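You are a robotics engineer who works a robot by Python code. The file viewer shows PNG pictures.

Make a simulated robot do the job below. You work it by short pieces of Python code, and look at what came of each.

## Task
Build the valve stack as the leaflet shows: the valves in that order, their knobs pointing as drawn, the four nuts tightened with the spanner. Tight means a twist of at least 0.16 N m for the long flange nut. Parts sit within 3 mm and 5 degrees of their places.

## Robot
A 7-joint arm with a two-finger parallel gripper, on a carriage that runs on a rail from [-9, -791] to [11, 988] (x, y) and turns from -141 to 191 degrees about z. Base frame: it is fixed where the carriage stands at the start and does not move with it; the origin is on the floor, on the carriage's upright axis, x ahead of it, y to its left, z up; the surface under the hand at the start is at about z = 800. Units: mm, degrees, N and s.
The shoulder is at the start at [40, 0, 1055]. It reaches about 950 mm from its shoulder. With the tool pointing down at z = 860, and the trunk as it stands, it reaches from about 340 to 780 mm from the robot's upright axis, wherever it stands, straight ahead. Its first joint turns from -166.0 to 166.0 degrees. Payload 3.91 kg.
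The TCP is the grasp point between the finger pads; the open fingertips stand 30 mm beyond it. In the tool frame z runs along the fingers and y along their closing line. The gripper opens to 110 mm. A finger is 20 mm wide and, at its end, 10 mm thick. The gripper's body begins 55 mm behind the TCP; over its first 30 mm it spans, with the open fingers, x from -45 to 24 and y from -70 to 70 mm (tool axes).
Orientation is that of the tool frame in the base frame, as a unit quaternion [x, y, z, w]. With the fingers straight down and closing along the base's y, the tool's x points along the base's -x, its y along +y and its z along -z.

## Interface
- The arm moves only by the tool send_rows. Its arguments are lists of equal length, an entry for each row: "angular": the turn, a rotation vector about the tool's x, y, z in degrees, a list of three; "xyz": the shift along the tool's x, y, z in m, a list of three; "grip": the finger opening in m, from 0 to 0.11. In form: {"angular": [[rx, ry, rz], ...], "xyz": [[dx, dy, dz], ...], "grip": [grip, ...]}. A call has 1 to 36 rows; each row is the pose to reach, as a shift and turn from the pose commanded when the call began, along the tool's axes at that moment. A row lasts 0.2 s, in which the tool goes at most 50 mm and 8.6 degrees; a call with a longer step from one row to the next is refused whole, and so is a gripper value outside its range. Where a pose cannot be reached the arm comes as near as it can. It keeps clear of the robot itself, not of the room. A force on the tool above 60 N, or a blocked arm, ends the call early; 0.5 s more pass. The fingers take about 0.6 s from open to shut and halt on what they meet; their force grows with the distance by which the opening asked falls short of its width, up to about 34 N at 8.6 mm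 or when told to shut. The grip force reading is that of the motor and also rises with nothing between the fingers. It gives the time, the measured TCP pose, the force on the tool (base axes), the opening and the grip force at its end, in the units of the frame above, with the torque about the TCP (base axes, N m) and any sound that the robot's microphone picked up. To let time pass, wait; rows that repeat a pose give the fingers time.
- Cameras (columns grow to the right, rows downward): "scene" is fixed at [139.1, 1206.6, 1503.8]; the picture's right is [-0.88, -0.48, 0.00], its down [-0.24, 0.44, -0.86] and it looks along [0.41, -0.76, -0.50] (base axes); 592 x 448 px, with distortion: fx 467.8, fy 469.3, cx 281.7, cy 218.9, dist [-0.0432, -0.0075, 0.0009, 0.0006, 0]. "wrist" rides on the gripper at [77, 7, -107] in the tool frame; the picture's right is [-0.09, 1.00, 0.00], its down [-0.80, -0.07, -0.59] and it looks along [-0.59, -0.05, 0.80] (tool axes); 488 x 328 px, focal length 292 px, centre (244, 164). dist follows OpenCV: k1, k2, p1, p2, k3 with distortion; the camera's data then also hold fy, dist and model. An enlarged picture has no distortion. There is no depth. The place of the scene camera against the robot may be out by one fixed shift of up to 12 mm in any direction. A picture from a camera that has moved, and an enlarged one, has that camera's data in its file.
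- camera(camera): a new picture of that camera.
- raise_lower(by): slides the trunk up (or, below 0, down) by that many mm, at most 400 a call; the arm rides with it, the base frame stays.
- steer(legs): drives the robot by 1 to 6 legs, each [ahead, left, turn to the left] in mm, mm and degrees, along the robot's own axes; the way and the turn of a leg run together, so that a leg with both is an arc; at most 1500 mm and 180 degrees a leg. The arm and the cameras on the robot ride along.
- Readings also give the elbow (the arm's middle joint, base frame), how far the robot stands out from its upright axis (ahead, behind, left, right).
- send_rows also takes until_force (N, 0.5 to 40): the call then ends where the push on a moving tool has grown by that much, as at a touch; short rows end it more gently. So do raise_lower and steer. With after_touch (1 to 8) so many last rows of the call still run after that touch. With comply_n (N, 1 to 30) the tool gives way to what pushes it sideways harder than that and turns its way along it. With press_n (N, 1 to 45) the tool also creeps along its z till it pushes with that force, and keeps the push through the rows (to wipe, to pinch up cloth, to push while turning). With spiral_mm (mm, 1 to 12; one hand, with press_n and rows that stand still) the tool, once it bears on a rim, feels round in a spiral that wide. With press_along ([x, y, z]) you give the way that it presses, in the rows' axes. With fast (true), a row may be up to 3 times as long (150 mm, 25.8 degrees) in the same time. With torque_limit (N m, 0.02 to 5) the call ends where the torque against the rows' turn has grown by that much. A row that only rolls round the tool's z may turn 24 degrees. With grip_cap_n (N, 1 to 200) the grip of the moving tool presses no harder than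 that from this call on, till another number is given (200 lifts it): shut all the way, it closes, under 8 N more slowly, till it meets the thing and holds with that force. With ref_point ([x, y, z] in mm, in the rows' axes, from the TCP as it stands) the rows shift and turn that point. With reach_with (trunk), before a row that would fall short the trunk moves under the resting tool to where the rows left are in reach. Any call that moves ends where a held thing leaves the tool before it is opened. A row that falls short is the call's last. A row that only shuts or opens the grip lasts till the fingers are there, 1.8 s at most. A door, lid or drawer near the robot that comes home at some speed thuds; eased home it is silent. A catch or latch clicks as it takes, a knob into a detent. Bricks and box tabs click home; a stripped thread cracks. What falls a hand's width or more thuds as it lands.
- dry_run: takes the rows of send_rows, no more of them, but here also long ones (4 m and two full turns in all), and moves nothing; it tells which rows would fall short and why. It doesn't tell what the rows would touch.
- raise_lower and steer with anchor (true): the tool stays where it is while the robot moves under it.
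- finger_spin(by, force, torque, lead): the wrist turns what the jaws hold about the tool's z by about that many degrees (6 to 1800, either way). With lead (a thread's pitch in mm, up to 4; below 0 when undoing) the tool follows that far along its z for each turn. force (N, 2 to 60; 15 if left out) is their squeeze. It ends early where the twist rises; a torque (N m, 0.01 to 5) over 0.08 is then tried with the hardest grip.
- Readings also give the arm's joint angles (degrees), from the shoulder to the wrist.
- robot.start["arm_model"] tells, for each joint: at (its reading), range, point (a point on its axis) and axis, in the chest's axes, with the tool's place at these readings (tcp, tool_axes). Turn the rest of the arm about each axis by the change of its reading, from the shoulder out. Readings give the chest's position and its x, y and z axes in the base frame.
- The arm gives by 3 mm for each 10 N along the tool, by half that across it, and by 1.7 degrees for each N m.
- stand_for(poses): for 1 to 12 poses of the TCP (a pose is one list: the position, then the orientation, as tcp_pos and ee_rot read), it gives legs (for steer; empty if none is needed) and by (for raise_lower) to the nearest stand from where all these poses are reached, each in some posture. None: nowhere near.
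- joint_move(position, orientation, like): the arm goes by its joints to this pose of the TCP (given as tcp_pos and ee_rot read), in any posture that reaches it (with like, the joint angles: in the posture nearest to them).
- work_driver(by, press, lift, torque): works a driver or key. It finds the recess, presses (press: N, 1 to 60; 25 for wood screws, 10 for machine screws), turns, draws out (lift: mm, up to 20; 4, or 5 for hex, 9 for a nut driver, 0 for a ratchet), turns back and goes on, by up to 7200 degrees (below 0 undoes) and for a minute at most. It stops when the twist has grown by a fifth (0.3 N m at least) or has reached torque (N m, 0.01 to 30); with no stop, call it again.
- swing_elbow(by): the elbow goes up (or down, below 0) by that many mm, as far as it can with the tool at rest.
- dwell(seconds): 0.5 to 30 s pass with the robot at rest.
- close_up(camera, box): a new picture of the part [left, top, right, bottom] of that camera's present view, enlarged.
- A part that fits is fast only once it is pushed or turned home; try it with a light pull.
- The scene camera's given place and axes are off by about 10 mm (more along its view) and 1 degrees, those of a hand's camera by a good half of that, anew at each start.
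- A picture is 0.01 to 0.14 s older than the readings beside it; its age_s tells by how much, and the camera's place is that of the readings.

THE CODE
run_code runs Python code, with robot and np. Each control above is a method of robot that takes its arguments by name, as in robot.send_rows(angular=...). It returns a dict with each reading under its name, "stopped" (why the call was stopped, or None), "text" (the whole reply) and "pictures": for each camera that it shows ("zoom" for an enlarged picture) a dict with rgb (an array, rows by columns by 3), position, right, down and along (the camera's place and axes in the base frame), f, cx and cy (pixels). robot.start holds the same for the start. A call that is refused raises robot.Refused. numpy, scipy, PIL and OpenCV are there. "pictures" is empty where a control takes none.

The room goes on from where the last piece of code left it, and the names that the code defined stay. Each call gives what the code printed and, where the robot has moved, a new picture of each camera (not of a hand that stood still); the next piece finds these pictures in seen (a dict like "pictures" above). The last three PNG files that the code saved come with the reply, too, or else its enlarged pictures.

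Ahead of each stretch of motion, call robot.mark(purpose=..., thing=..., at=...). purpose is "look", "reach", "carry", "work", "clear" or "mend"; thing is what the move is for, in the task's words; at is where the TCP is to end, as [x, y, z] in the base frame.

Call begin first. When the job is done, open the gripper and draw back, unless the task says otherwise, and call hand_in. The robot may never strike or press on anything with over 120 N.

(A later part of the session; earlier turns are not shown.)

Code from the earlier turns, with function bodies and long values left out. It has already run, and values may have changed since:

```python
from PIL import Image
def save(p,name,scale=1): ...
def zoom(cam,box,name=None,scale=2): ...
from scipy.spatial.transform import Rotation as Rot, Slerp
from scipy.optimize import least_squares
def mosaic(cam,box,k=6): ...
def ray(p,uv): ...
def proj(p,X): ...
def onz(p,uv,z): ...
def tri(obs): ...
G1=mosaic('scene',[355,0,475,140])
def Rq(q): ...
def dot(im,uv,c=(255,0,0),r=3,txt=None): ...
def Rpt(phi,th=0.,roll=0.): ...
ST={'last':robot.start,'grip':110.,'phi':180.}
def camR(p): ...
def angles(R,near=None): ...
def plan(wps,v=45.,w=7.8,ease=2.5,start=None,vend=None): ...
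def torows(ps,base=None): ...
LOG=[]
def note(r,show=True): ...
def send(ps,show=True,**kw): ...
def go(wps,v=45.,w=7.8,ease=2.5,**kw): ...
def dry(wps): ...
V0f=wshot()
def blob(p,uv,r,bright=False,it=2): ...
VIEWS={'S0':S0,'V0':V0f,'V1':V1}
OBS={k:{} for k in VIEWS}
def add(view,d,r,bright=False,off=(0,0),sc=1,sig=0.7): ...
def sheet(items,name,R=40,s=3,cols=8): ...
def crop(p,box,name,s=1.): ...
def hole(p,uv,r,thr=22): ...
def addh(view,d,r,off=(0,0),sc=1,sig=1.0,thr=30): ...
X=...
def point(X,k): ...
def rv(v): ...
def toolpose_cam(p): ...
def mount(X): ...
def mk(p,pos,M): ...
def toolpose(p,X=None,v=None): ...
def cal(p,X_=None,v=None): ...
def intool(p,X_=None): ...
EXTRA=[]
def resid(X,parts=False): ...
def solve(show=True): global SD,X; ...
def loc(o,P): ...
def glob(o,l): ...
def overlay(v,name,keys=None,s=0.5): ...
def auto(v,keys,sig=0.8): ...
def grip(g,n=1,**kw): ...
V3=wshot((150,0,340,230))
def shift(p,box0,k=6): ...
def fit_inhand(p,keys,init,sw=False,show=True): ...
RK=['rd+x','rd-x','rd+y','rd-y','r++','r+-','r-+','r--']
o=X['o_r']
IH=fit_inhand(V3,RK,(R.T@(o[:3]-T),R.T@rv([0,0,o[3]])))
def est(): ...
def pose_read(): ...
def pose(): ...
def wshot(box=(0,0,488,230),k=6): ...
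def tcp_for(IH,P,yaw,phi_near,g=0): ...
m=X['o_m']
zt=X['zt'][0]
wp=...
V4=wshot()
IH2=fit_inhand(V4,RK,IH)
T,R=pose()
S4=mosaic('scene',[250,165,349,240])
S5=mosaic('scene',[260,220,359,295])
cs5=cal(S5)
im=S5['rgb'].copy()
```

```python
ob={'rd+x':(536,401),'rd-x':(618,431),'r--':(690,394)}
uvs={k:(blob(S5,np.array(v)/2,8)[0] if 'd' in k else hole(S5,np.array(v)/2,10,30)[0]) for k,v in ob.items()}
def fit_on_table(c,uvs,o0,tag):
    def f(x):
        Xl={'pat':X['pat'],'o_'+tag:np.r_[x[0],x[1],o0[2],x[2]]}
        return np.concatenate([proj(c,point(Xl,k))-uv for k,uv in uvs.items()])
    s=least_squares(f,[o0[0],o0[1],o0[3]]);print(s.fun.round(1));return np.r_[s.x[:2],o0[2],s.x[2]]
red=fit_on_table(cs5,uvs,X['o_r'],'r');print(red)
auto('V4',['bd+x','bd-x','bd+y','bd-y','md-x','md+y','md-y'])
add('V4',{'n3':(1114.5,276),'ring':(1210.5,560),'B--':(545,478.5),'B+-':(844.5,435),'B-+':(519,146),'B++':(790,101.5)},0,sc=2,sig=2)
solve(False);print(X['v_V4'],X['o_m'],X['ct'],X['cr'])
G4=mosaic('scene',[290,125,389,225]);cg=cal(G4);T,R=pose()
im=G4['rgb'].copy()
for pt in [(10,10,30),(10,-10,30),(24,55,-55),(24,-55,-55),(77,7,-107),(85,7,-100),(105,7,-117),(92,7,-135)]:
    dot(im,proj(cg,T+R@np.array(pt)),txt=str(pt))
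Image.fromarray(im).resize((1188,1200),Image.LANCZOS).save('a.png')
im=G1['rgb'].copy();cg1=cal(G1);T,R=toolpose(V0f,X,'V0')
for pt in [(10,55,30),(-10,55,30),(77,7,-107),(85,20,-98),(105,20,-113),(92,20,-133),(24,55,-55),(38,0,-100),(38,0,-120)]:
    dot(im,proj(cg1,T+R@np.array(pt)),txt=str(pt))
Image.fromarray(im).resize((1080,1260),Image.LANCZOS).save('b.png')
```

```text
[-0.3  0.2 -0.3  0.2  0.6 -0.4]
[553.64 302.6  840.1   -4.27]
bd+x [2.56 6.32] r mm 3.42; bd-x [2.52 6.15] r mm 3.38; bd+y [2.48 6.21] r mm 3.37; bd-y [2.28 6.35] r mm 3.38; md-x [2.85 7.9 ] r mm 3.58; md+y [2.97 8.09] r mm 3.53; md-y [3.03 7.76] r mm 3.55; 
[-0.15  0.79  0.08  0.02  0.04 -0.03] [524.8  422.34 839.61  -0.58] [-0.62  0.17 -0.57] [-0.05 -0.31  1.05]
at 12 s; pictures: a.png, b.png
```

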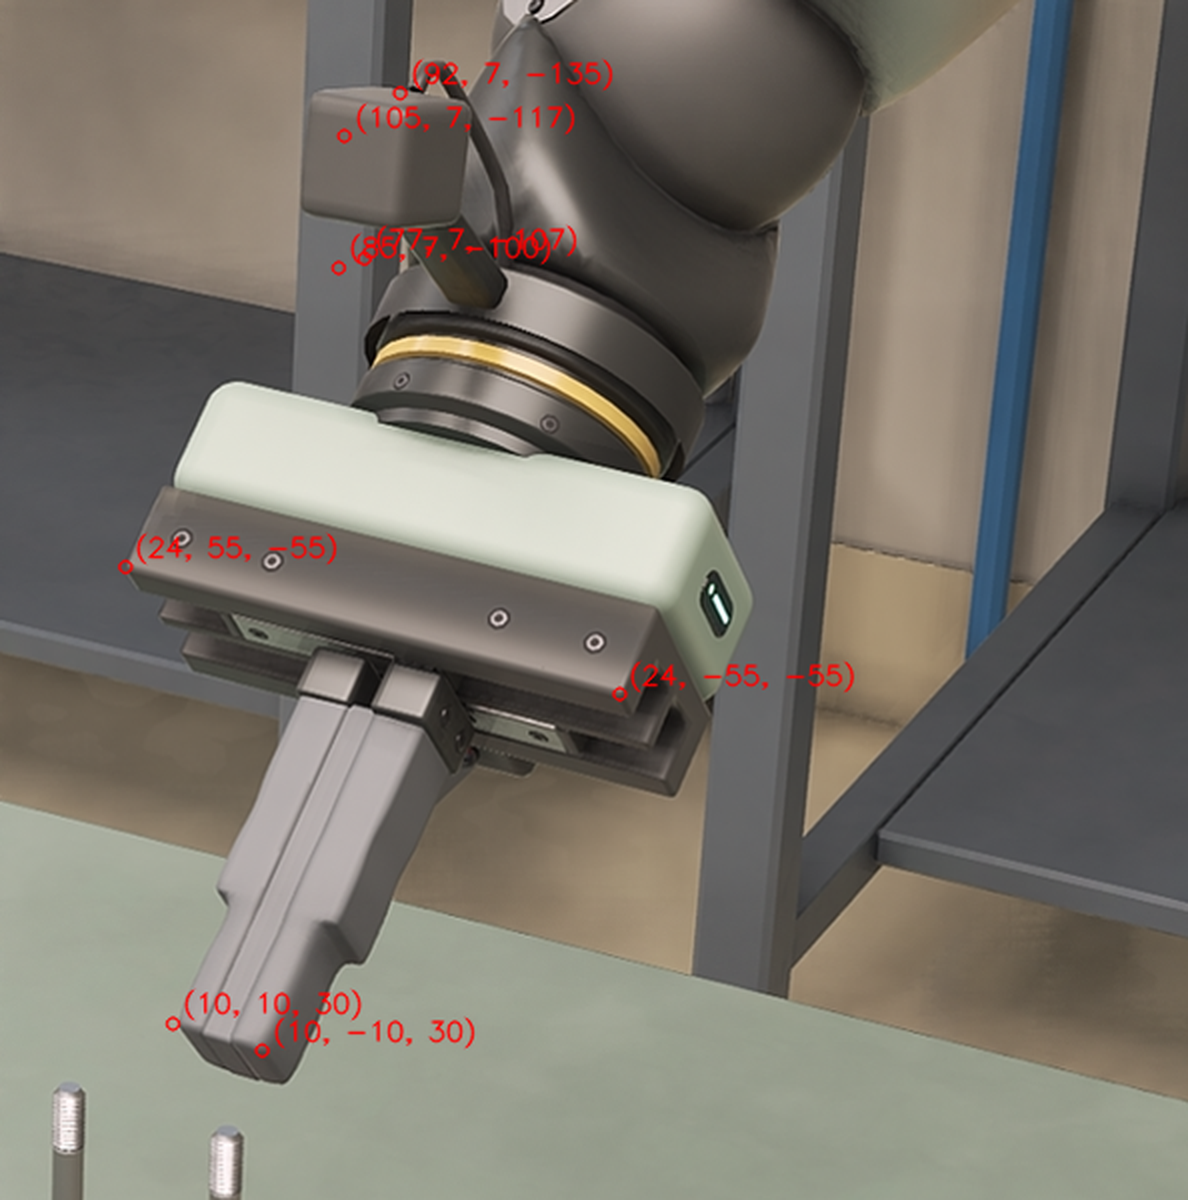

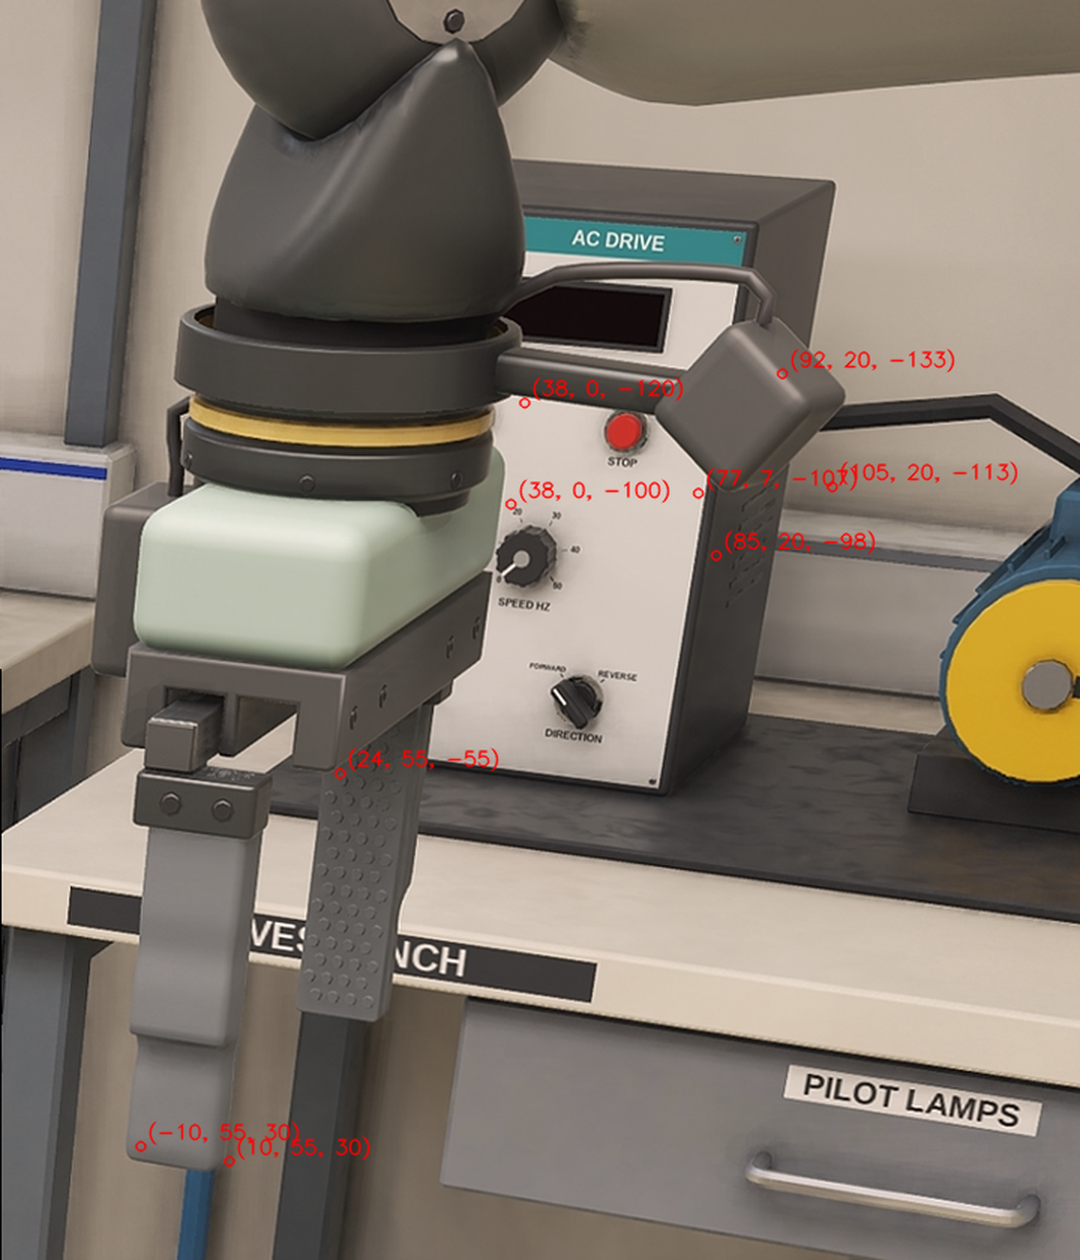

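```python
red[2]=840
gr=glob(red,[0,-13,-6.5]);phr=90+red[3]
robot.mark(purpose='mend',thing='red relief valve',at=[float(a) for a in gr])
go([(gr+[-1,-6,70],phr,43,70),(gr,phr,42,66)],v=32,ease=3)
print(gr,pose()[0])
assert not ST['last']['stopped']
grip(0)
V5=wshot((150,0,340,230));T,R=pose()
IH=fit_inhand(V5,RK,(R.T@(red[:3]-T),R.T@rv([0,0,red[3]])))
print('world',T+R@IH[0],np.degrees(Rot.from_matrix(R@IH[1]).as_rotvec()))
def rel(ds,g=None,rot=None,**kw):
    """small steps in base axes from the commanded pose"""
    T,R=pose();g=ST['grip'] if g is None else g
    gs=g if np.ndim(g) else [g]*len(ds)
    ps=[(T+np.array(d,float),(R if rot is None else rv(rot[i])@R),gs[i]) for i,d in enumerate(ds)]
    return send(ps,**kw)
rel([(0,0,z) for z in (1,2.5,4.5,6.5,8,8,8,8)])
V6=wshot((150,0,340,230));IH2=fit_inhand(V6,RK,IH);T,R=pose()
print('world',T+R@IH2[0],np.degrees(Rot.from_matrix(R@IH2[1]).as_rotvec()))
save(V6,'a.png',0.6)
```

```text
t 13.7 tcp [553.5, 290.1, 831.9] ang [85.97 41.88 -0.11] F [0.2, -0.2, -0.3] M [0.03, 0.01, -0.01] w 65.6 0.0 J [-19.1, 48.9, -2.7, 100.7, 76.6, 41.7, 46.2] stop: None
   joints allow a turn about the tool's z of: [120.0, -320.0]
[552.67 289.64 833.5 ] [553.11 290.02 831.81]
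t 14.7 tcp [553.3, 290.0, 831.9] ang [85.64 41.8  -0.07] F [0.2, -0.7, 0.4] M [0.0, -0.1, 0.02] w 48.0 34.1 J [-19.1, 48.9, -2.6, 100.8, 76.7, 41.5, 46.4] stop: None
   mean force: [0.04, 0.1, -0.07] | joints allow a turn about the tool's z of: [120.0, -320.0]
in hand [13.98 -0.02  2.62] ok [1 1 1 1 1 1 1 0] res [-0.6 -0.   1.2 -0.3 -0.2  0.4 -0.2 -0.8 -1.1 -0.1  0.7  3.1  0.3 -0.4]
world [553.77 302.02 839.19] [ 0.42  0.   -4.37]
t 16.4 tcp [553.3, 290.3, 840.8] ang [85.79 41.8  -0.13] F [0.2, 0.5, -5.4] M [0.0, 0.0, 0.01] w 48.0 33.7 J [-19.2, 47.8, -2.9, 101.0, 75.8, 41.9, 47.6] stop: None
   mean force: [0.28, 0.12, -4.95] | joints allow a turn about the tool's z of: [120.0, -330.0]
in hand [14.35  0.02  1.94] ok [1 1 1 1 1 0 1 0] res [ 0.4  0.   0.3 -0.1 -0.1  0.4 -0.5 -0.2 -0.  -0.1 -0.2 -0. ]
world [554.42 301.95 848.53] [-0.53 -0.13 -4.36]
at 16 s; pictures: scene, wrist, a.png
```

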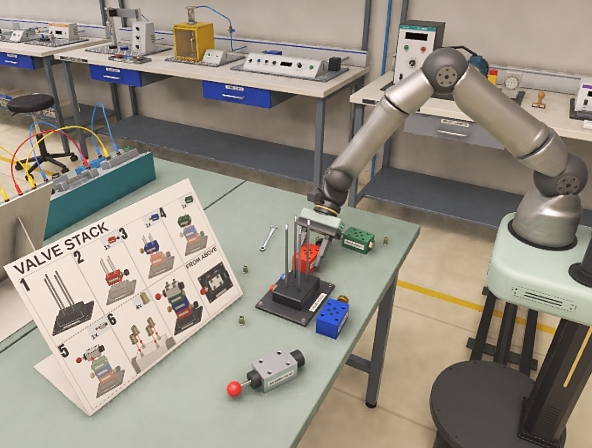

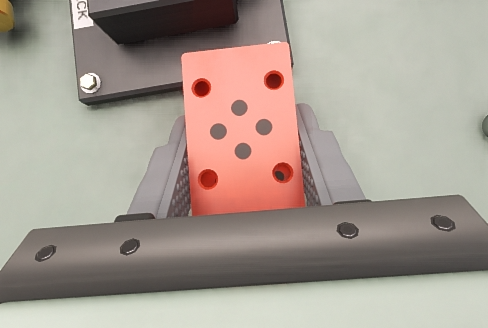

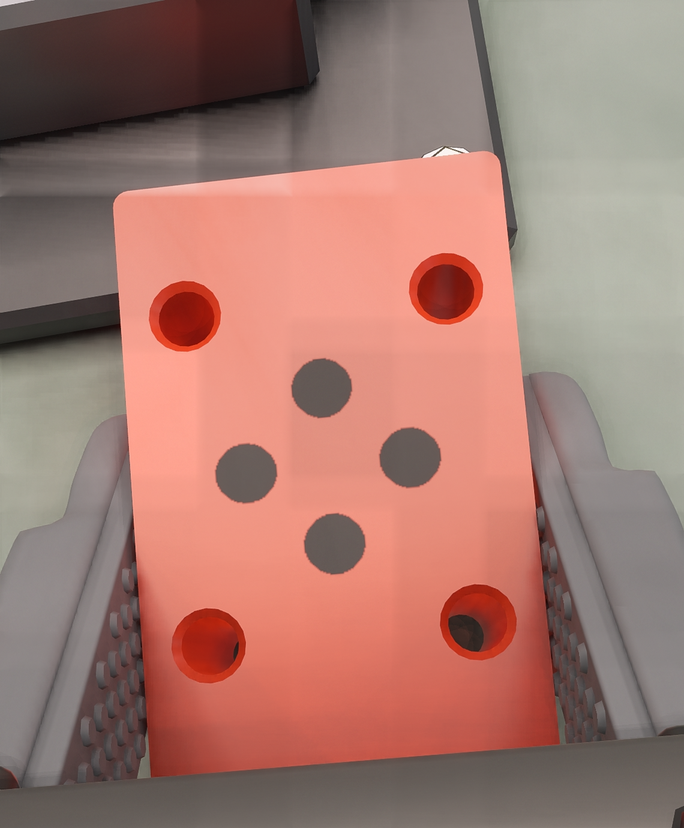

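```python
def dots(p,IH,tag='r'):
    c=intool(p);Xl={'pat':X['pat'],'o_'+tag:np.zeros(4)};out=[]
    for k in ['d+x','d-x','d+y','d-y']:
        P=IH[0]+IH[1]@point(Xl,tag+k);s=p['f']/((P-c['position'])@c['along'])
        out.append(blob(p,proj(c,P),3.5*s,it=3)[0])
    return np.array(out)
d5,d6=dots(V5,IH),dots(V6,IH);print((d6-d5).ravel())
note(robot.dwell(seconds=1.0))
V7=wshot((150,0,340,230));print((dots(V7,IH)-d6).ravel())
save(V7,'a.png',0.4)
```

```text
[-0.26  0.12  0.03  0.13 -0.08  0.12  0.02  0.16]
t 17.4 tcp [553.3, 290.3, 840.7] ang [85.79 41.8  -0.13] F [-0.7, -0.5, -4.8] M [0.0, 0.03, 0.01] w 48.0 34.8 J [-19.2, 47.8, -2.9, 101.0, 75.8, 41.9, 47.6] stop: None
   mean force: [0.01, 0.14, -4.89]
[ 0.11 -0.   -0.04  0.1  -0.06  0.03 -0.05  0.01]
at 17 s; pictures: scene, wrist, a.png
```

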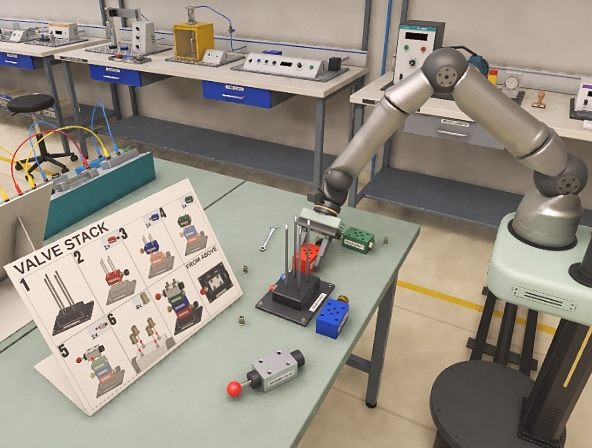

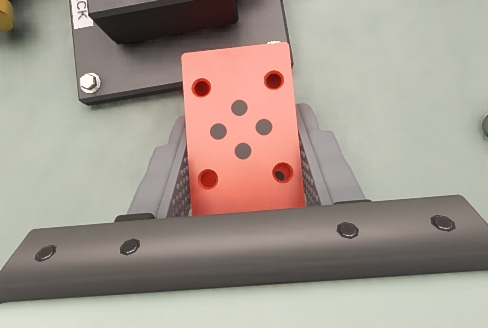

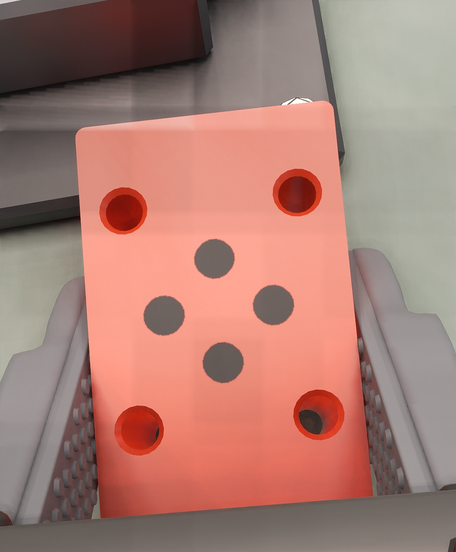

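```python
from scipy.ndimage import map_coordinates, gaussian_filter1d
def radial_edges(p,c,P,M,r,win,n=36,pick='max'):
    """edge points of a circle (centre P, plane axes M[:,0],M[:,1]); returns pixels and strengths"""
    ang=np.linspace(0,2*np.pi,n,endpoint=False);rs=np.linspace(r-win,r+win,41)
    pts=P+rs[None,:,None]*(np.cos(ang)[:,None,None]*M[:,0]+np.sin(ang)[:,None,None]*M[:,1])
    uv=proj(c,pts.reshape(-1,3)).reshape(n,41,2)
    col=np.stack([map_coordinates(p['rgb'][...,ch].astype(np.float32),[uv[...,1]-.5,uv[...,0]-.5],order=1,mode='nearest') for ch in range(3)],-1)
    sp=np.linalg.norm(uv[:,1]-uv[:,0],axis=1).mean()
    g=np.linalg.norm(gaussian_filter1d(col,max(1,0.8/sp),axis=1,order=1),axis=2)/sp
    i=g[:,1:-1].argmax(1)+1;j=np.arange(n)
    dd=np.clip((g[j,i-1]-g[j,i+1])/(2*(g[j,i-1]-2*g[j,i]+g[j,i+1])-1e-9),-.5,.5)
    q=uv[j,i]+dd[:,None]*(uv[j,i+1]-uv[j,i-1])/2
    ok=(i>1)&(i<39)&(g[j,i]>3)&(q[:,0]>2)&(q[:,1]>2)&(q[:,0]<p['rgb'].shape[1]-2)&(q[:,1]<p['rgb'].shape[0]-2)
    return q[ok],g[j,i][ok]
def backplane(c,q,t,M):
    d=c['along']+np.outer((q[:,0]-c['cx'])/c['f'],c['right'])+np.outer((q[:,1]-c['cy'])/c['f'],c['down'])
    s=((t-c['position'])@M[:,2])/(d@M[:,2]);return (c['position']+d*s[:,None]-t)@M
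def fit_face(p,c,keys,init,wins=(0.8,0.45,0.35),level=None,show=True,zfix=False):
    Xl={'pat':X['pat'],'o_'+keys[0][0]:np.zeros(4)};L=[point(Xl,k) for k in keys];t,M=init;rad=np.array([3.5,4.35])
    isd=[k[1]=='d' for k in keys]
    for win in wins:
        E=[radial_edges(p,c,t+M@l,M,rad[0 if d else 1],win if d else min(win,.45))[0] for l,d in zip(L,isd)]
        def f(x):
            t2,M2=t+M@x[:3],M@rv(x[3:6])
            r=[(np.linalg.norm((backplane(c,q,t2,M2)-l)[:,:2],axis=1)-x[6 if d else 7])/0.04 for q,l,d in zip(E,L,isd) if len(q)]
            r.append((x[6:8]-[3.5,4.35])/0.3)
            if level is not None: r.append(np.cross(M2[:,2],level)/np.radians(0.01))
            if zfix: r.append([x[2]/0.001])
            return np.concatenate(r)
        s=least_squares(f,np.r_[np.zeros(6),rad],loss='cauchy',f_scale=1.5)
        t,M,rad=t+M@s.x[:3],M@rv(s.x[3:6]),s.x[6:8]
    if show: print('face',t,'rad',rad,'n',len(s.fun),'med',np.median(abs(s.fun))*0.04)
    return t,M
for p in (V3,V5,V6,V7):
    T,R=toolpose(p);i0=fit_inhand(p,RK,IH if p is not V3 else (np.array([21.8,0,11.7]),R.T@rv([0,0,-5.5])),show=False)
    I=fit_face(p,intool(p),RK,i0);print('  world',T+R@I[0],np.degrees(Rot.from_matrix(R@I[1]).as_rotvec()))
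IH=I
m=X['o_m'];zt=X['zt'][0];print(m,zt)
wp=[tcp_for(IH,[553,303,900],-4,85),tcp_for(IH,[540,335,1043],-2,88),tcp_for(IH,[530,385,1067],-1,90),tcp_for(IH,[m[0],m[1],zt+52],m[3],90)]
print(len(plan(wp,v=22,ease=4)[0]))
```

```text
face [21.58  0.05 12.22] rad [3.63 4.45] n 290 med 0.02954159331899131
  world [555.18 302.08 840.4 ] [-0.11 -0.02 -5.48]
face [14.26  0.03  2.07] rad [3.63 4.45] n 290 med 0.019881159123641634
  world [553.8  301.86 839.8 ] [-0.16 -0.01 -4.31]
face [14.25  0.03  2.06] rad [3.63 4.45] n 290 med 0.021069900493811966
  world [554.43 301.95 848.39] [-0.14 -0.1  -4.35]
face [14.25  0.02  2.06] rad [3.63 4.45] n 290 med 0.022196489832723376
  world [554.43 301.9  848.29] [-0.14 -0.11 -4.36]
[524.8  422.34 839.61  -0.58] 1007.3350272983962
18
at 17 s; pictures: none, as the robot has not moved
```

```python
robot.mark(purpose='carry',thing='red relief valve',at=[float(a) for a in tcp_for(IH,[m[0],m[1],880],m[3],90)[0]])
r=go(wp,v=22,ease=4);print(wp[-1])
assert not r['stopped']
note(robot.dwell(seconds=0.5));print(pose()[0])
V8=wshot();IH2=fit_face(V8,intool(V8),RK,IH);T,R=pose()
print('world',T+R@IH2[0],np.degrees(Rot.from_matrix(R@IH2[1]).as_rotvec()),m)
VIEWS['V8']=V8;OBS['V8']={};overlay('V8','a.png')
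S8=mosaic('scene',[250,165,349,240]);c=cal(S8);im=S8['rgb'].copy()
Xl={'pat':X['pat'],'o_r':np.zeros(4)}
for k in RK: dot(im,proj(c,T+R@(IH2[0]+IH2[1]@point(Xl,k))),(0,255,255),3)
Image.fromarray(im).resize((1188,900),Image.LANCZOS).save('b.png')
```

```text
t 21.4 tcp [524.9, 410.5, 1053.9] ang [89.32 42.13  0.26] F [0.1, -0.2, -4.9] M [0.04, 0.01, -0.02] w 48.0 34.4 J [-35.2, 31.2, -8.2, 90.4, 56.3, 50.3, 85.4] stop: None
   joints allow a turn about the tool's z of: [90.0, -330.0]
(array([ 524.67,  410.38, 1051.31]), np.float64(89.45990555474498), np.float64(42.07101957466009), 0, np.float64(-0.04595597946850658))
t 21.9 tcp [524.7, 410.9, 1053.7] ang [89.32 42.13  0.26] F [0.6, 0.0, -5.2] M [-0.01, -0.01, 0.0] w 48.0 32.8 J [-35.3, 31.2, -8.1, 90.4, 56.3, 50.3, 85.4] stop: None
   mean force: [-0.54, -0.13, -5.35]
[ 525.05  409.87 1053.47]
face [14.27  0.02  2.06] rad [3.63 4.45] n 290 med 0.021293638927101455
world [ 525.24  421.81 1061.53] [ 0.16  0.27 -0.72] [524.8  422.34 839.61  -0.58]
at 22 s; pictures: scene, wrist, a.png, b.png
```

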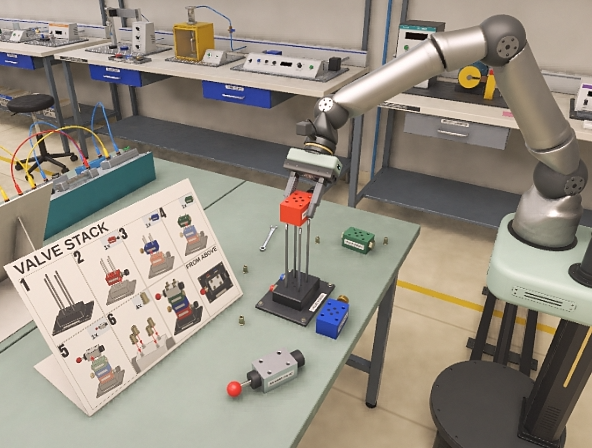

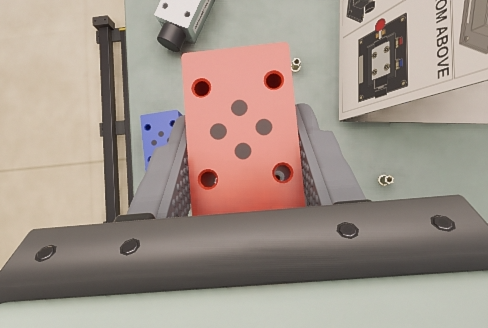

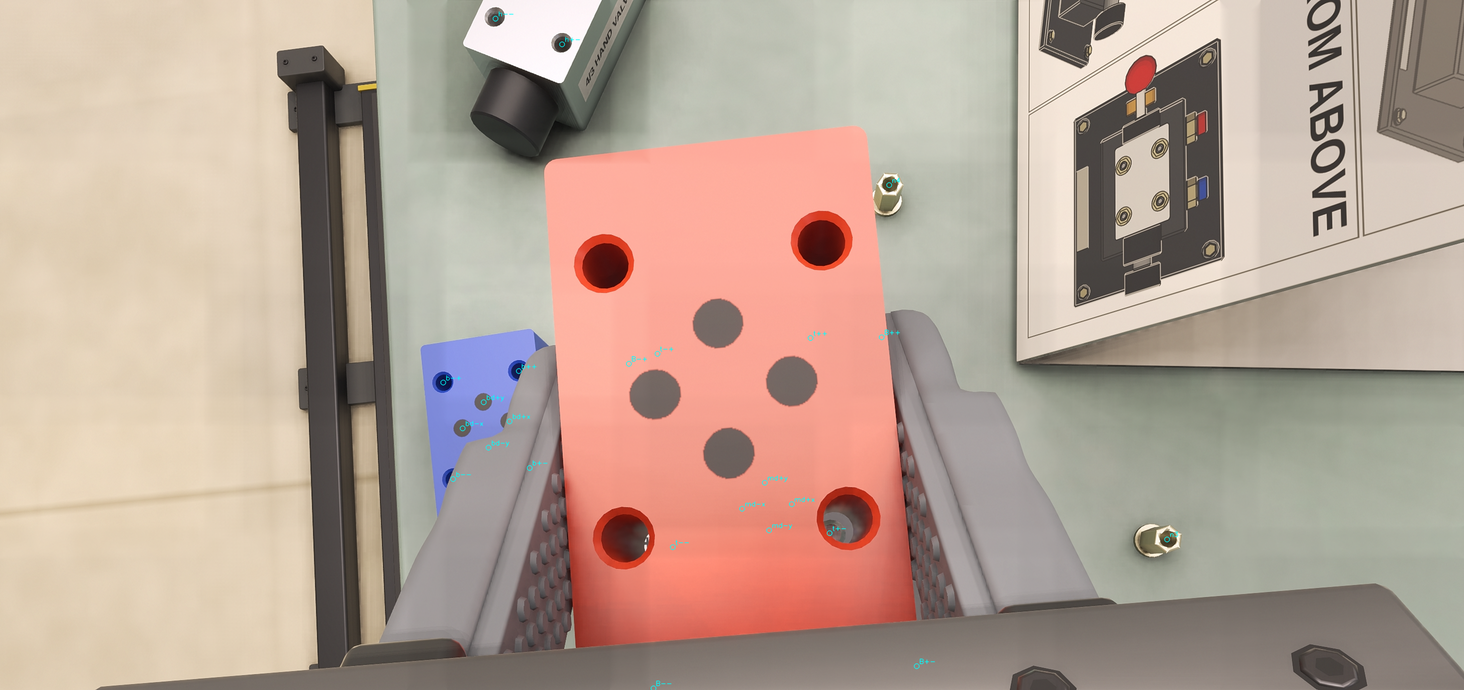

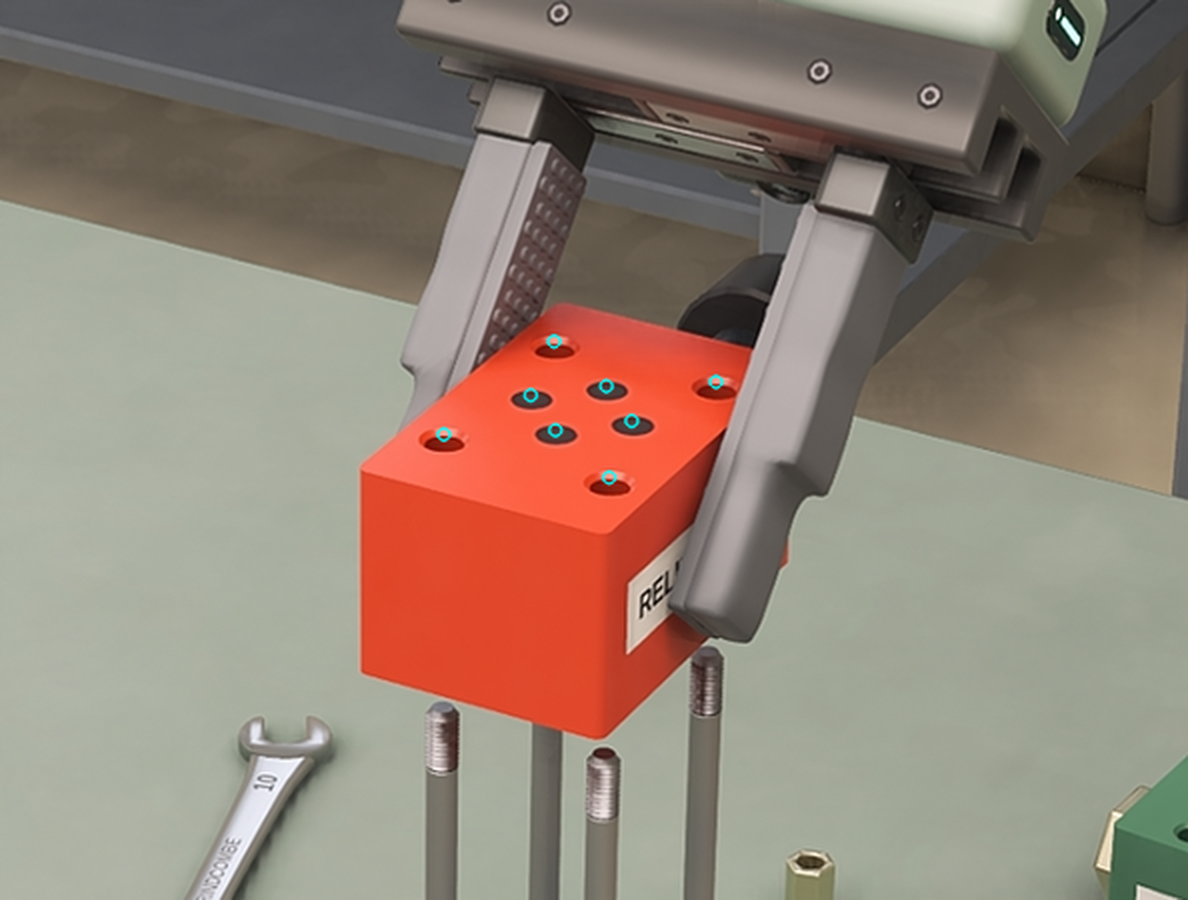

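```python
auto('V8',['bd-x','bd+y','b-+','h--','h+-'])
add('V8',{'n3':(1167,540),'n4':(890,184)},0,sc=2,sig=2)
# the held valve as seen by the scene camera ties the two cameras together
def tie(v,S,I,tag,keys,r=9):
    c=cal(S);T,R=toolpose(VIEWS[v],X,v);Xl={'pat':X['pat'],'o_'+tag:np.zeros(4)}
    Ls=np.array([I[0]+I[1]@point(Xl,k) for k in keys])
    uv=np.array([blob(S,proj(c,T+R@l),r,it=3)[0] for l in Ls]);print('scene tie',(uv-proj(c,T+Ls@R.T)).ravel())
    def f(X_):
        T,R=toolpose(VIEWS[v],X_,v);return (proj(cal(S,X_),T+Ls@R.T)-uv).ravel()/0.7
    EXTRA.append(f)
tie('V8',S8,IH2,'r',RK[:4])
solve(False);print({k:round(float(np.sqrt(np.mean(e**2))),2) for k,e in resid(X,True).items()})
m=X['o_m'];zt=X['zt'][0];IH=fit_face(V8,intool(V8),RK,IH2)
T,R=toolpose(V8,X,'V8');print(X['v_V8'],SD['v_V8'],X['ct'],X['cr'])
print('world top',T+R@IH[0],'bottom',T+R@(IH[0]-40*IH[1][:,2]),np.degrees(Rot.from_matrix(R@IH[1]).as_rotvec()),m,zt)
```

```text
bd-x [-0.93 -0.42] r mm 3.59; bd+y [-0.92 -0.57] r mm 3.6; b-+ [-0.99 -0.54] r mm 4.47; h-- [-1.48 -3.47] r mm 4.44; h+- [-0.88 -3.08] r mm 4.47; 
scene tie [0.55 2.46 0.74 2.54 0.47 2.43 0.47 2.41]
{'S0': 0.4, 'V0': 0.44, 'pV0': 0.23, 'V1': 0.29, 'pV1': 1.52, 'V2': 0.38, 'pV2': 0.17, 'V4': 0.33, 'pV4': 0.95, 'V8': 0.29, 'pV8': 0.54, 'fing': 0.5, 'prior': 0.65, 'x0': 0.14}
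face [14.38  0.02  1.91] rad [3.63 4.44] n 290 med 0.021469428813969405
[-0.13  0.07 -0.44 -0.02 -0.03 -0.01] [0.27 0.31 0.32 0.05 0.05 0.05] [-0.5   0.14 -0.67] [-0.06 -0.3   1.07]
world top [ 525.11  421.87 1061.28] bottom [ 524.97  422.   1021.28] [ 0.19  0.21 -0.74] [524.86 422.24 840.03  -0.59] 1007.6704431733663
at 22 s; pictures: none, as the robot has not moved
```

```python
ST['est']=toolpose(V8,X,'V8');ST['est_t']=ST['last']['t']
r=go([tcp_for(IH,[m[0],m[1],zt+46],m[3],90),tcp_for(IH,[m[0],m[1],zt+15],m[3],90)],v=5,ease=2,until_force=8)
T,R=pose();print('top',T+R@IH[0],np.degrees(Rot.from_matrix(R@IH[1]).as_rotvec()))
```

```text
t 24.3 tcp [525.5, 410.8, 1015.9] ang [89.7  42.1   0.12] F [-0.5, -0.4, -5.6] M [0.01, 0.02, -0.03] w 48.0 34.1 J [-34.0, 33.9, -6.4, 92.2, 59.0, 47.6, 80.4] stop: None
   joints allow a turn about the tool's z of: [90.0, -330.0]
top [ 524.92  422.67 1023.54] [ 0.1   0.27 -0.29]
at 24 s; pictures: scene, wrist
```

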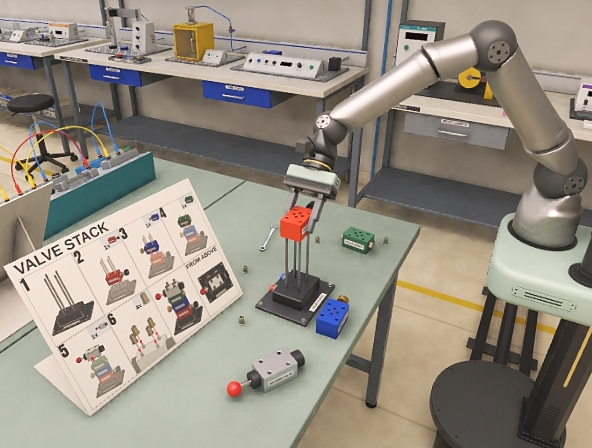

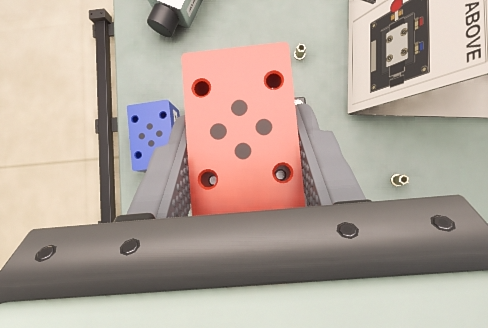

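```python
T,R=pose();dz=879.0-(T+R@IH[0])[2]
zs=np.r_[np.linspace(0,dz+6,29)[1:],dz+4,dz+2.5,dz+1,dz]
r=rel([(0,0,z) for z in zs],until_force=7)
T,R=pose();print('top',T+R@IH[0],np.degrees(Rot.from_matrix(R@IH[1]).as_rotvec()))
S=mosaic('scene',[250,200,349,320]);save(S,'a.png',1.5)
```

```text
t 31.2 tcp [526.3, 410.8, 872.3] ang [89.56 41.92 -0.01] F [1.3, 1.0, -0.6] M [-0.1, 0.02, 0.0] w 48.0 34.0 J [-28.7, 47.1, 1.0, 94.9, 70.6, 37.1, 61.2] stop: None
   joints allow a turn about the tool's z of: [110.0, -330.0]
top [525.23 422.51 880.01] [-0.08 -0.01 -0.52]
at 31 s; pictures: scene, wrist, a.png
```

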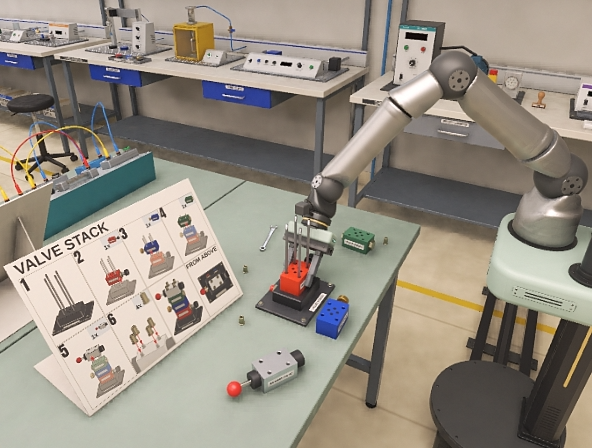

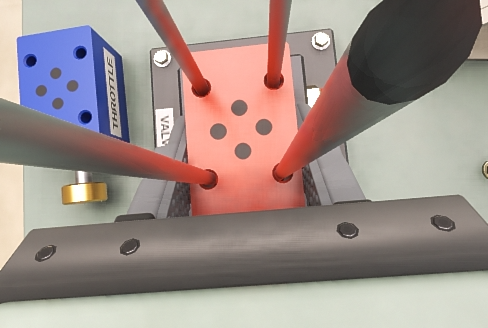

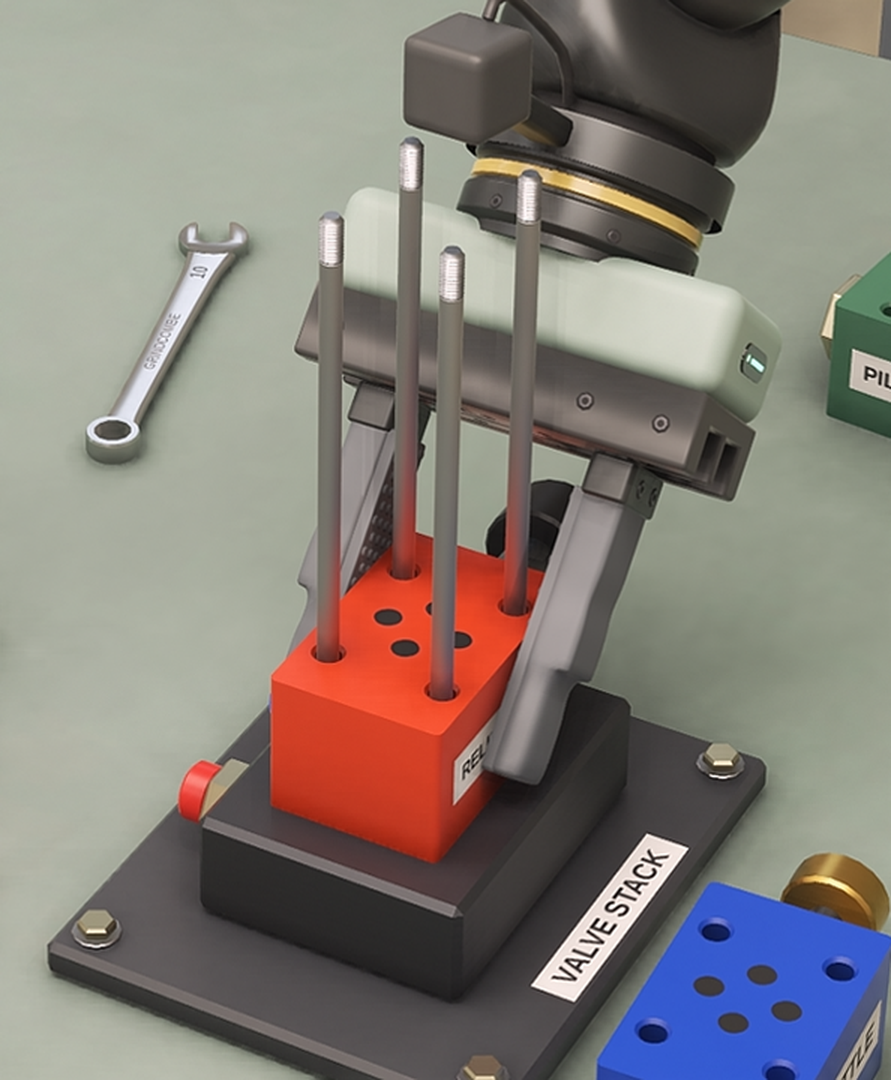

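```python
def P7(pos,ph,th): return [float(a) for a in np.r_[pos,Rot.from_matrix(Rpt(ph,th)).as_quat()]]
print(robot.stand_for(poses=[P7((414,455,833),92,42),P7((525,434,1060),269.4,42),P7((525,434,912),269.4,42),P7((454,653,845),240,0),P7((413,95,840),180,0),P7((715,235,830),110,0)])['text'])
robot.mark(purpose='clear',thing='red relief valve',at=[522,350,925])
grip(64)
T,R=pose();b=X['o_b'];gb=glob(b,[0,-12,-6]);phb=90+b[3];print(gb,phb)
r=go([(T-R[:,2]*45,89.5,42,64),(T-R[:,2]*85+[-22,-4,0],90,42,64)],v=25,ease=2.5)
```

```text
legs: [[2.7, 233.7, 0.0]]
by: 0.0
t 32.6 tcp [526.4, 410.9, 872.5] ang [89.53 41.84 -0.08] F [-0.4, 0.2, 0.9] M [0.0, 0.0, -0.02] w 63.9 0.0 J [-28.8, 47.1, 1.0, 94.8, 70.5, 37.1, 61.3] stop: None
   mean force: [-0.24, 0.22, -1.12] | joints allow a turn about the tool's z of: [110.0, -330.0]
[414.51 455.23 833.74] 92.20043415977595
t 34.4 tcp [501.8, 348.5, 934.2] ang [89.87 41.92 -0.12] F [-0.5, -1.1, 0.0] M [-0.01, 0.0, -0.02] w 63.9 0.0 J [-25.1, 35.4, -0.4, 105.4, 67.7, 41.2, 60.6] stop: None
   joints allow a turn about the tool's z of: [110.0, -330.0]
at 34 s; pictures: scene, wrist
```

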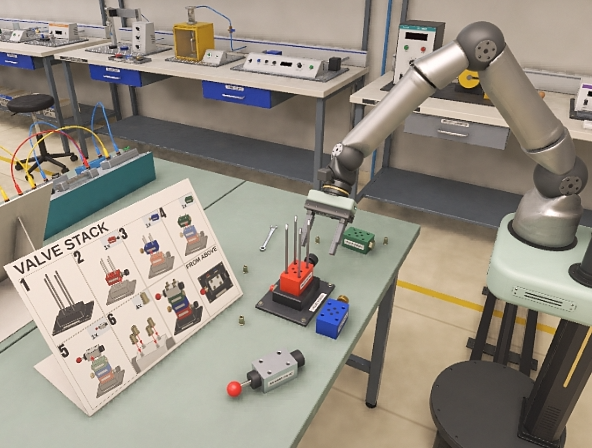

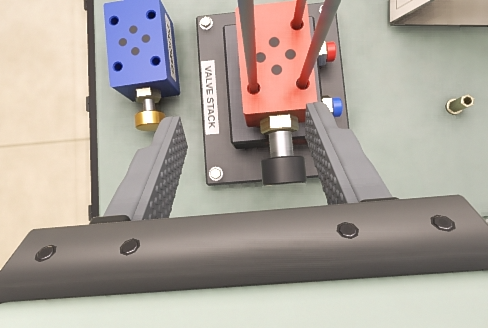

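```python
robot.mark(purpose='reach',thing='blue throttle valve',at=[float(a) for a in gb])
r=go([((440,362,930),91,42,63),(gb+[0.5,-14,72],phb,42,62)],v=32,ease=2.5)
assert not r['stopped']
r=note(robot.steer(legs=[[4.5,397,0]],anchor=True));print(r['text'])
```

```text
t 36.2 tcp [416.9, 441.6, 906.1] ang [92.33 42.21  0.4 ] F [-0.6, 0.0, -0.4] M [0.01, 0.03, 0.0] w 62.9 0.1 J [-32.5, 36.9, 7.4, 109.4, 77.1, 29.9, 57.2] stop: None
   joints allow a turn about the tool's z of: [110.0, -350.0]
t 44.8 tcp [418.2, 449.4, 906.1] ang [92.33 42.21  0.4 ] F [0.0, 0.1, 0.1] M [0.01, 0.01, 0.01] w 62.9 0.1 J [2.4, 28.3, -13.0, 128.4, 58.2, 57.8, 25.8] stop: None
t: 44.8
tcp_pos: [418.2, 449.4, 906.1]
ee_rot: [0.647, 0.672, 0.247, -0.262]
wrist_force: [0.0, 0.1, 0.1]
moment: [0.01, 0.01, 0.01]
gripper_width: 62.9
grip_force: 0.1
joint angles: [2.4, 28.3, -13.0, 128.4, 58.2, 57.8, 25.8]
elbow: [253.8, 387.8, 1370.0]
trunk travel left (down, up): [-499.0, 91.0]
robot x, y, heading: [4.7, 406.0, -0.1]
stands out: [473.0, 209.0, 795.0, 1407.0]
chest position: [4.5, 404.8, 1053.6]
chest axes: [[1.0, 0.0, 0.0], [0.0, 1.0, 0.0002], [0.0, -0.0002, 1.0]]
at 45 s; pictures: scene, wrist
```

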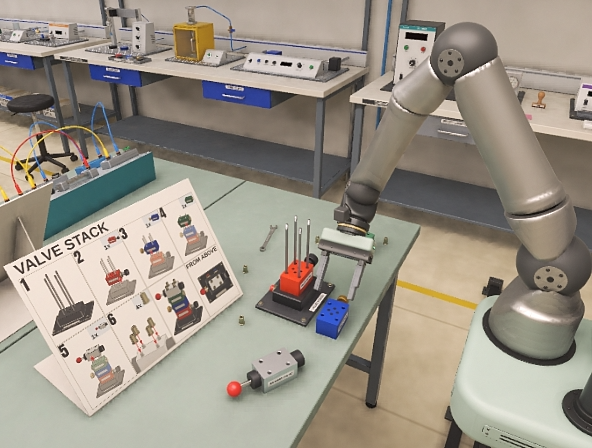

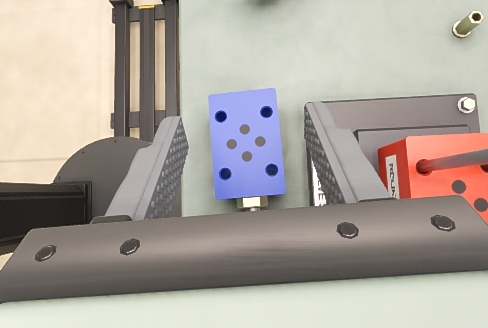

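```python
V9=wshot();VIEWS['V9']=V9;OBS['V9']={};overlay('V9','a.png')
BK=['b'+k[1:] for k in RK]
c=cal(V9);b=X['o_b']
i0=fit_inhand(V9,BK,((lambda T,R:(R.T@(b[:3]-T),R.T@rv([0,0,b[3]])))(*toolpose(V9))))
I=fit_face(V9,intool(V9),BK,i0);T,R=toolpose(V9)
print('blue seen',T+R@I[0],np.degrees(Rot.from_matrix(R@I[1]).as_rotvec()),'map',b)
dry([(gb,phb,42,62),((414,455,900),phb,42,62),((420,450,1000),135,30,62),((440,440,1060),180,22,62),((490,437,1068),225,30,62),((525,434,1054),269.4,42,62),((525,434,912),269.4,42,62),((525,490,975),269.4,42,62)])
```

```text
in hand [-30.83  -1.82  62.03] ok [1 1 1 1 1 1 1 1] res [-0.3  0.1 -0.2  0.1  0.2  0.2  0.1  0.1  0.  -0.1  0.1 -0.1  0.  -0.1 -0.1 -0.1]
face [-30.87  -1.83  62.11] rad [3.65 4.44] n 290 med 0.021752738663203486
blue seen [414.19 467.56 839.94] [-0.11 -0.03  2.17] map [414.05 467.22 839.74   2.2 ]
every row is in reach
at 45 s; pictures: scene, wrist, a.png
```

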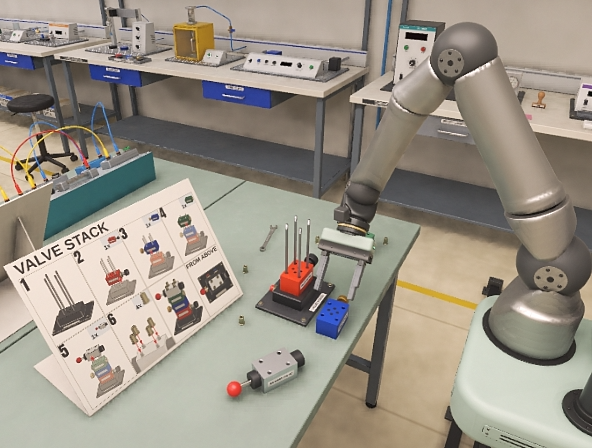

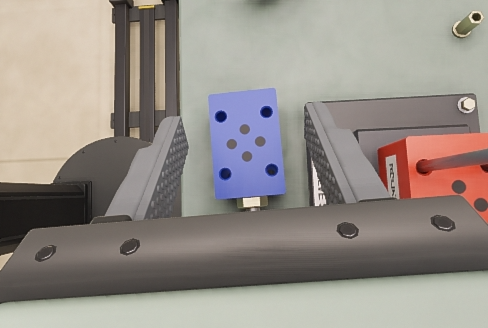

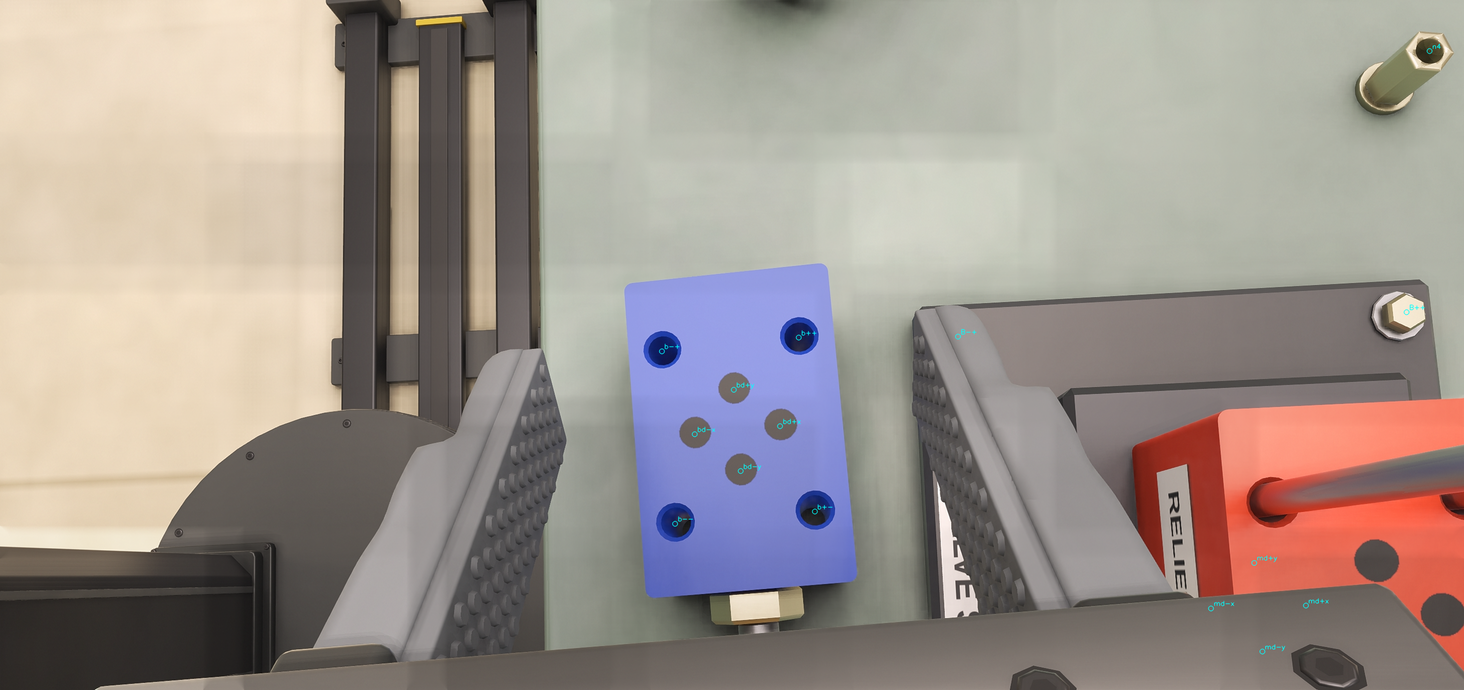

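```python
auto('V9',BK[:4]+['b++','b+-','b--']);add('V9',{'n4':(1430,49.5),'B++':(1408,311.5)},0,sc=2,sig=2.5)
solve(False);ST['est']=toolpose(V9,X,'V9');ST['est_t']=ST['last']['t'];b=X['o_b'];print(b,X['v_V9'])
gb=glob(b,[0,-12,-6]);phb=90+b[3]
r=go([(gb,phb,42,59)],v=22,ease=2.5);print(gb,pose()[0]);assert not r['stopped']
grip(0)
V10=wshot((150,0,340,230));T,R=pose()
IH=fit_face(V10,intool(V10),BK,fit_inhand(V10,BK,(R.T@(b[:3]-T),R.T@rv([0,0,b[3]]))))
print('world',T+R@IH[0],np.degrees(Rot.from_matrix(R@IH[1]).as_rotvec()))
def boxpts(lo,hi,st=6):
    ax=[np.linspace(a,b_,max(2,int((b_-a)/st)+1)) for a,b_ in zip(lo,hi)];g=np.stack(np.meshgrid(*ax,indexing='ij'),-1).reshape(-1,3)
    return g[((g==lo)|(g==hi)).any(1)]
def handpts(w):
    P=[boxpts([-45,-66,-100],[24,66,-55]),boxpts([-42,-42,-205],[42,42,-100],10),boxpts([72,-8,-147],[108,22,-108]),boxpts([38,-5,-130],[75,15,-115])]
    for s in(-1,1):
        for lo,hi in[([-10,w/2,5],[10,w/2+11,30]),([-12,w/2,-55],[12,w/2+17,5])]:
            q=boxpts(lo,hi,4);q[:,1]*=s;P.append(q)
    return np.vstack(P)
def rod_clear(ps,extra=None,w=None):
    out=[];rods=np.array([point(X,'t'+k) for k in['++','+-','-+','--']])
    for T,R,g in ps:
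        P=handpts(g if w is None else w)
        if extra is not None: P=np.vstack([P,extra])
        Q=T+P@R.T;dxy=np.linalg.norm(Q[:,None,:2]-rods[None,:,:2],axis=2).min(1)
        out.append(np.hypot(np.maximum(dxy-3,0),np.maximum(Q[:,2]-rods[0,2],0)).min())
    return np.round(out)
vp=np.vstack([boxpts([-24,-37,-40],[24,37,0],4),boxpts([-14,-70,-34],[14,-37,-6],5)])@IH[1].T+IH[0]
m=X['o_m'];zt=X['zt'][0];end=tcp_for(IH,[m[0],m[1],zt+52],m[3]+180,270)
wp=[(T+[0,0,60],phb+3,42,0),((416,453,1010),120,34,0),((440,445,1070),180,24,0),((495,438,1076),235,34,0),end]
ps,_=plan(wp,v=24,w=7.5,ease=4);print(len(ps),rod_clear(ps,vp,48))
```

```text
bd+x [ 1.37 -3.33] r mm 3.69; bd-x [ 1.04 -3.29] r mm 3.62; bd+y [ 0.85 -3.42] r mm 3.63; bd-y [ 0.79 -3.23] r mm 3.65; b++ [ 1.22 -3.11] r mm 4.49; b+- [ 1.02 -2.83] r mm 4.53; b-- [ 0.75 -2.97] r mm 4.5; 
[414.11 467.34 839.76   2.16] [-0.08 -0.2  -0.1   0.01 -0.   -0.01]
t 46.5 tcp [414.2, 453.9, 833.4] ang [92.3  42.2  -0.11] F [0.0, -1.3, 0.0] M [0.03, -0.02, -0.01] w 59.1 0.0 J [4.8, 39.0, -9.4, 128.2, 66.3, 52.0, 14.4] stop: None
   joints allow a turn about the tool's z of: [160.0, -300.0]
[414.56 455.35 833.76] [413.81 453.35 833.33]
t 47.5 tcp [414.0, 453.9, 833.3] ang [92.08 42.02 -0.02] F [0.0, -0.1, 0.0] M [0.11, 0.01, 0.04] w 47.9 34.3 J [4.8, 38.9, -9.4, 128.3, 66.6, 51.9, 14.4] stop: None
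   mean force: [-0.18, -0.02, -0.02] | joints allow a turn about the tool's z of: [160.0, -300.0]
in hand [15.18  0.07  4.35] ok [1 1 1 1 1 1 1 1] res [ 0.5 -0.1 -0.2  0.2  0.6  0.3  0.8 -0.   0.5 -0.1 -4.  -2.2 -0.4  0.  -0.5  0.7]
face [14.95  0.01  4.72] rad [3.65 4.45] n 290 med 0.023106983965870853
world [413.1  467.61 839.78] [-0.27 -0.06  2.17]
32 [24. 24. 23. 22. 20. 16. 11.  3. 19. 30. 40. 39. 39. 41. 45. 49. 52. 50. 47. 44. 41. 39. 38. 35. 32. 30. 27. 23. 18. 15. 13. 12.]
at 48 s; pictures: scene, wrist, 460_zoom.png, 461_zoom.png, 462_zoom.png
```

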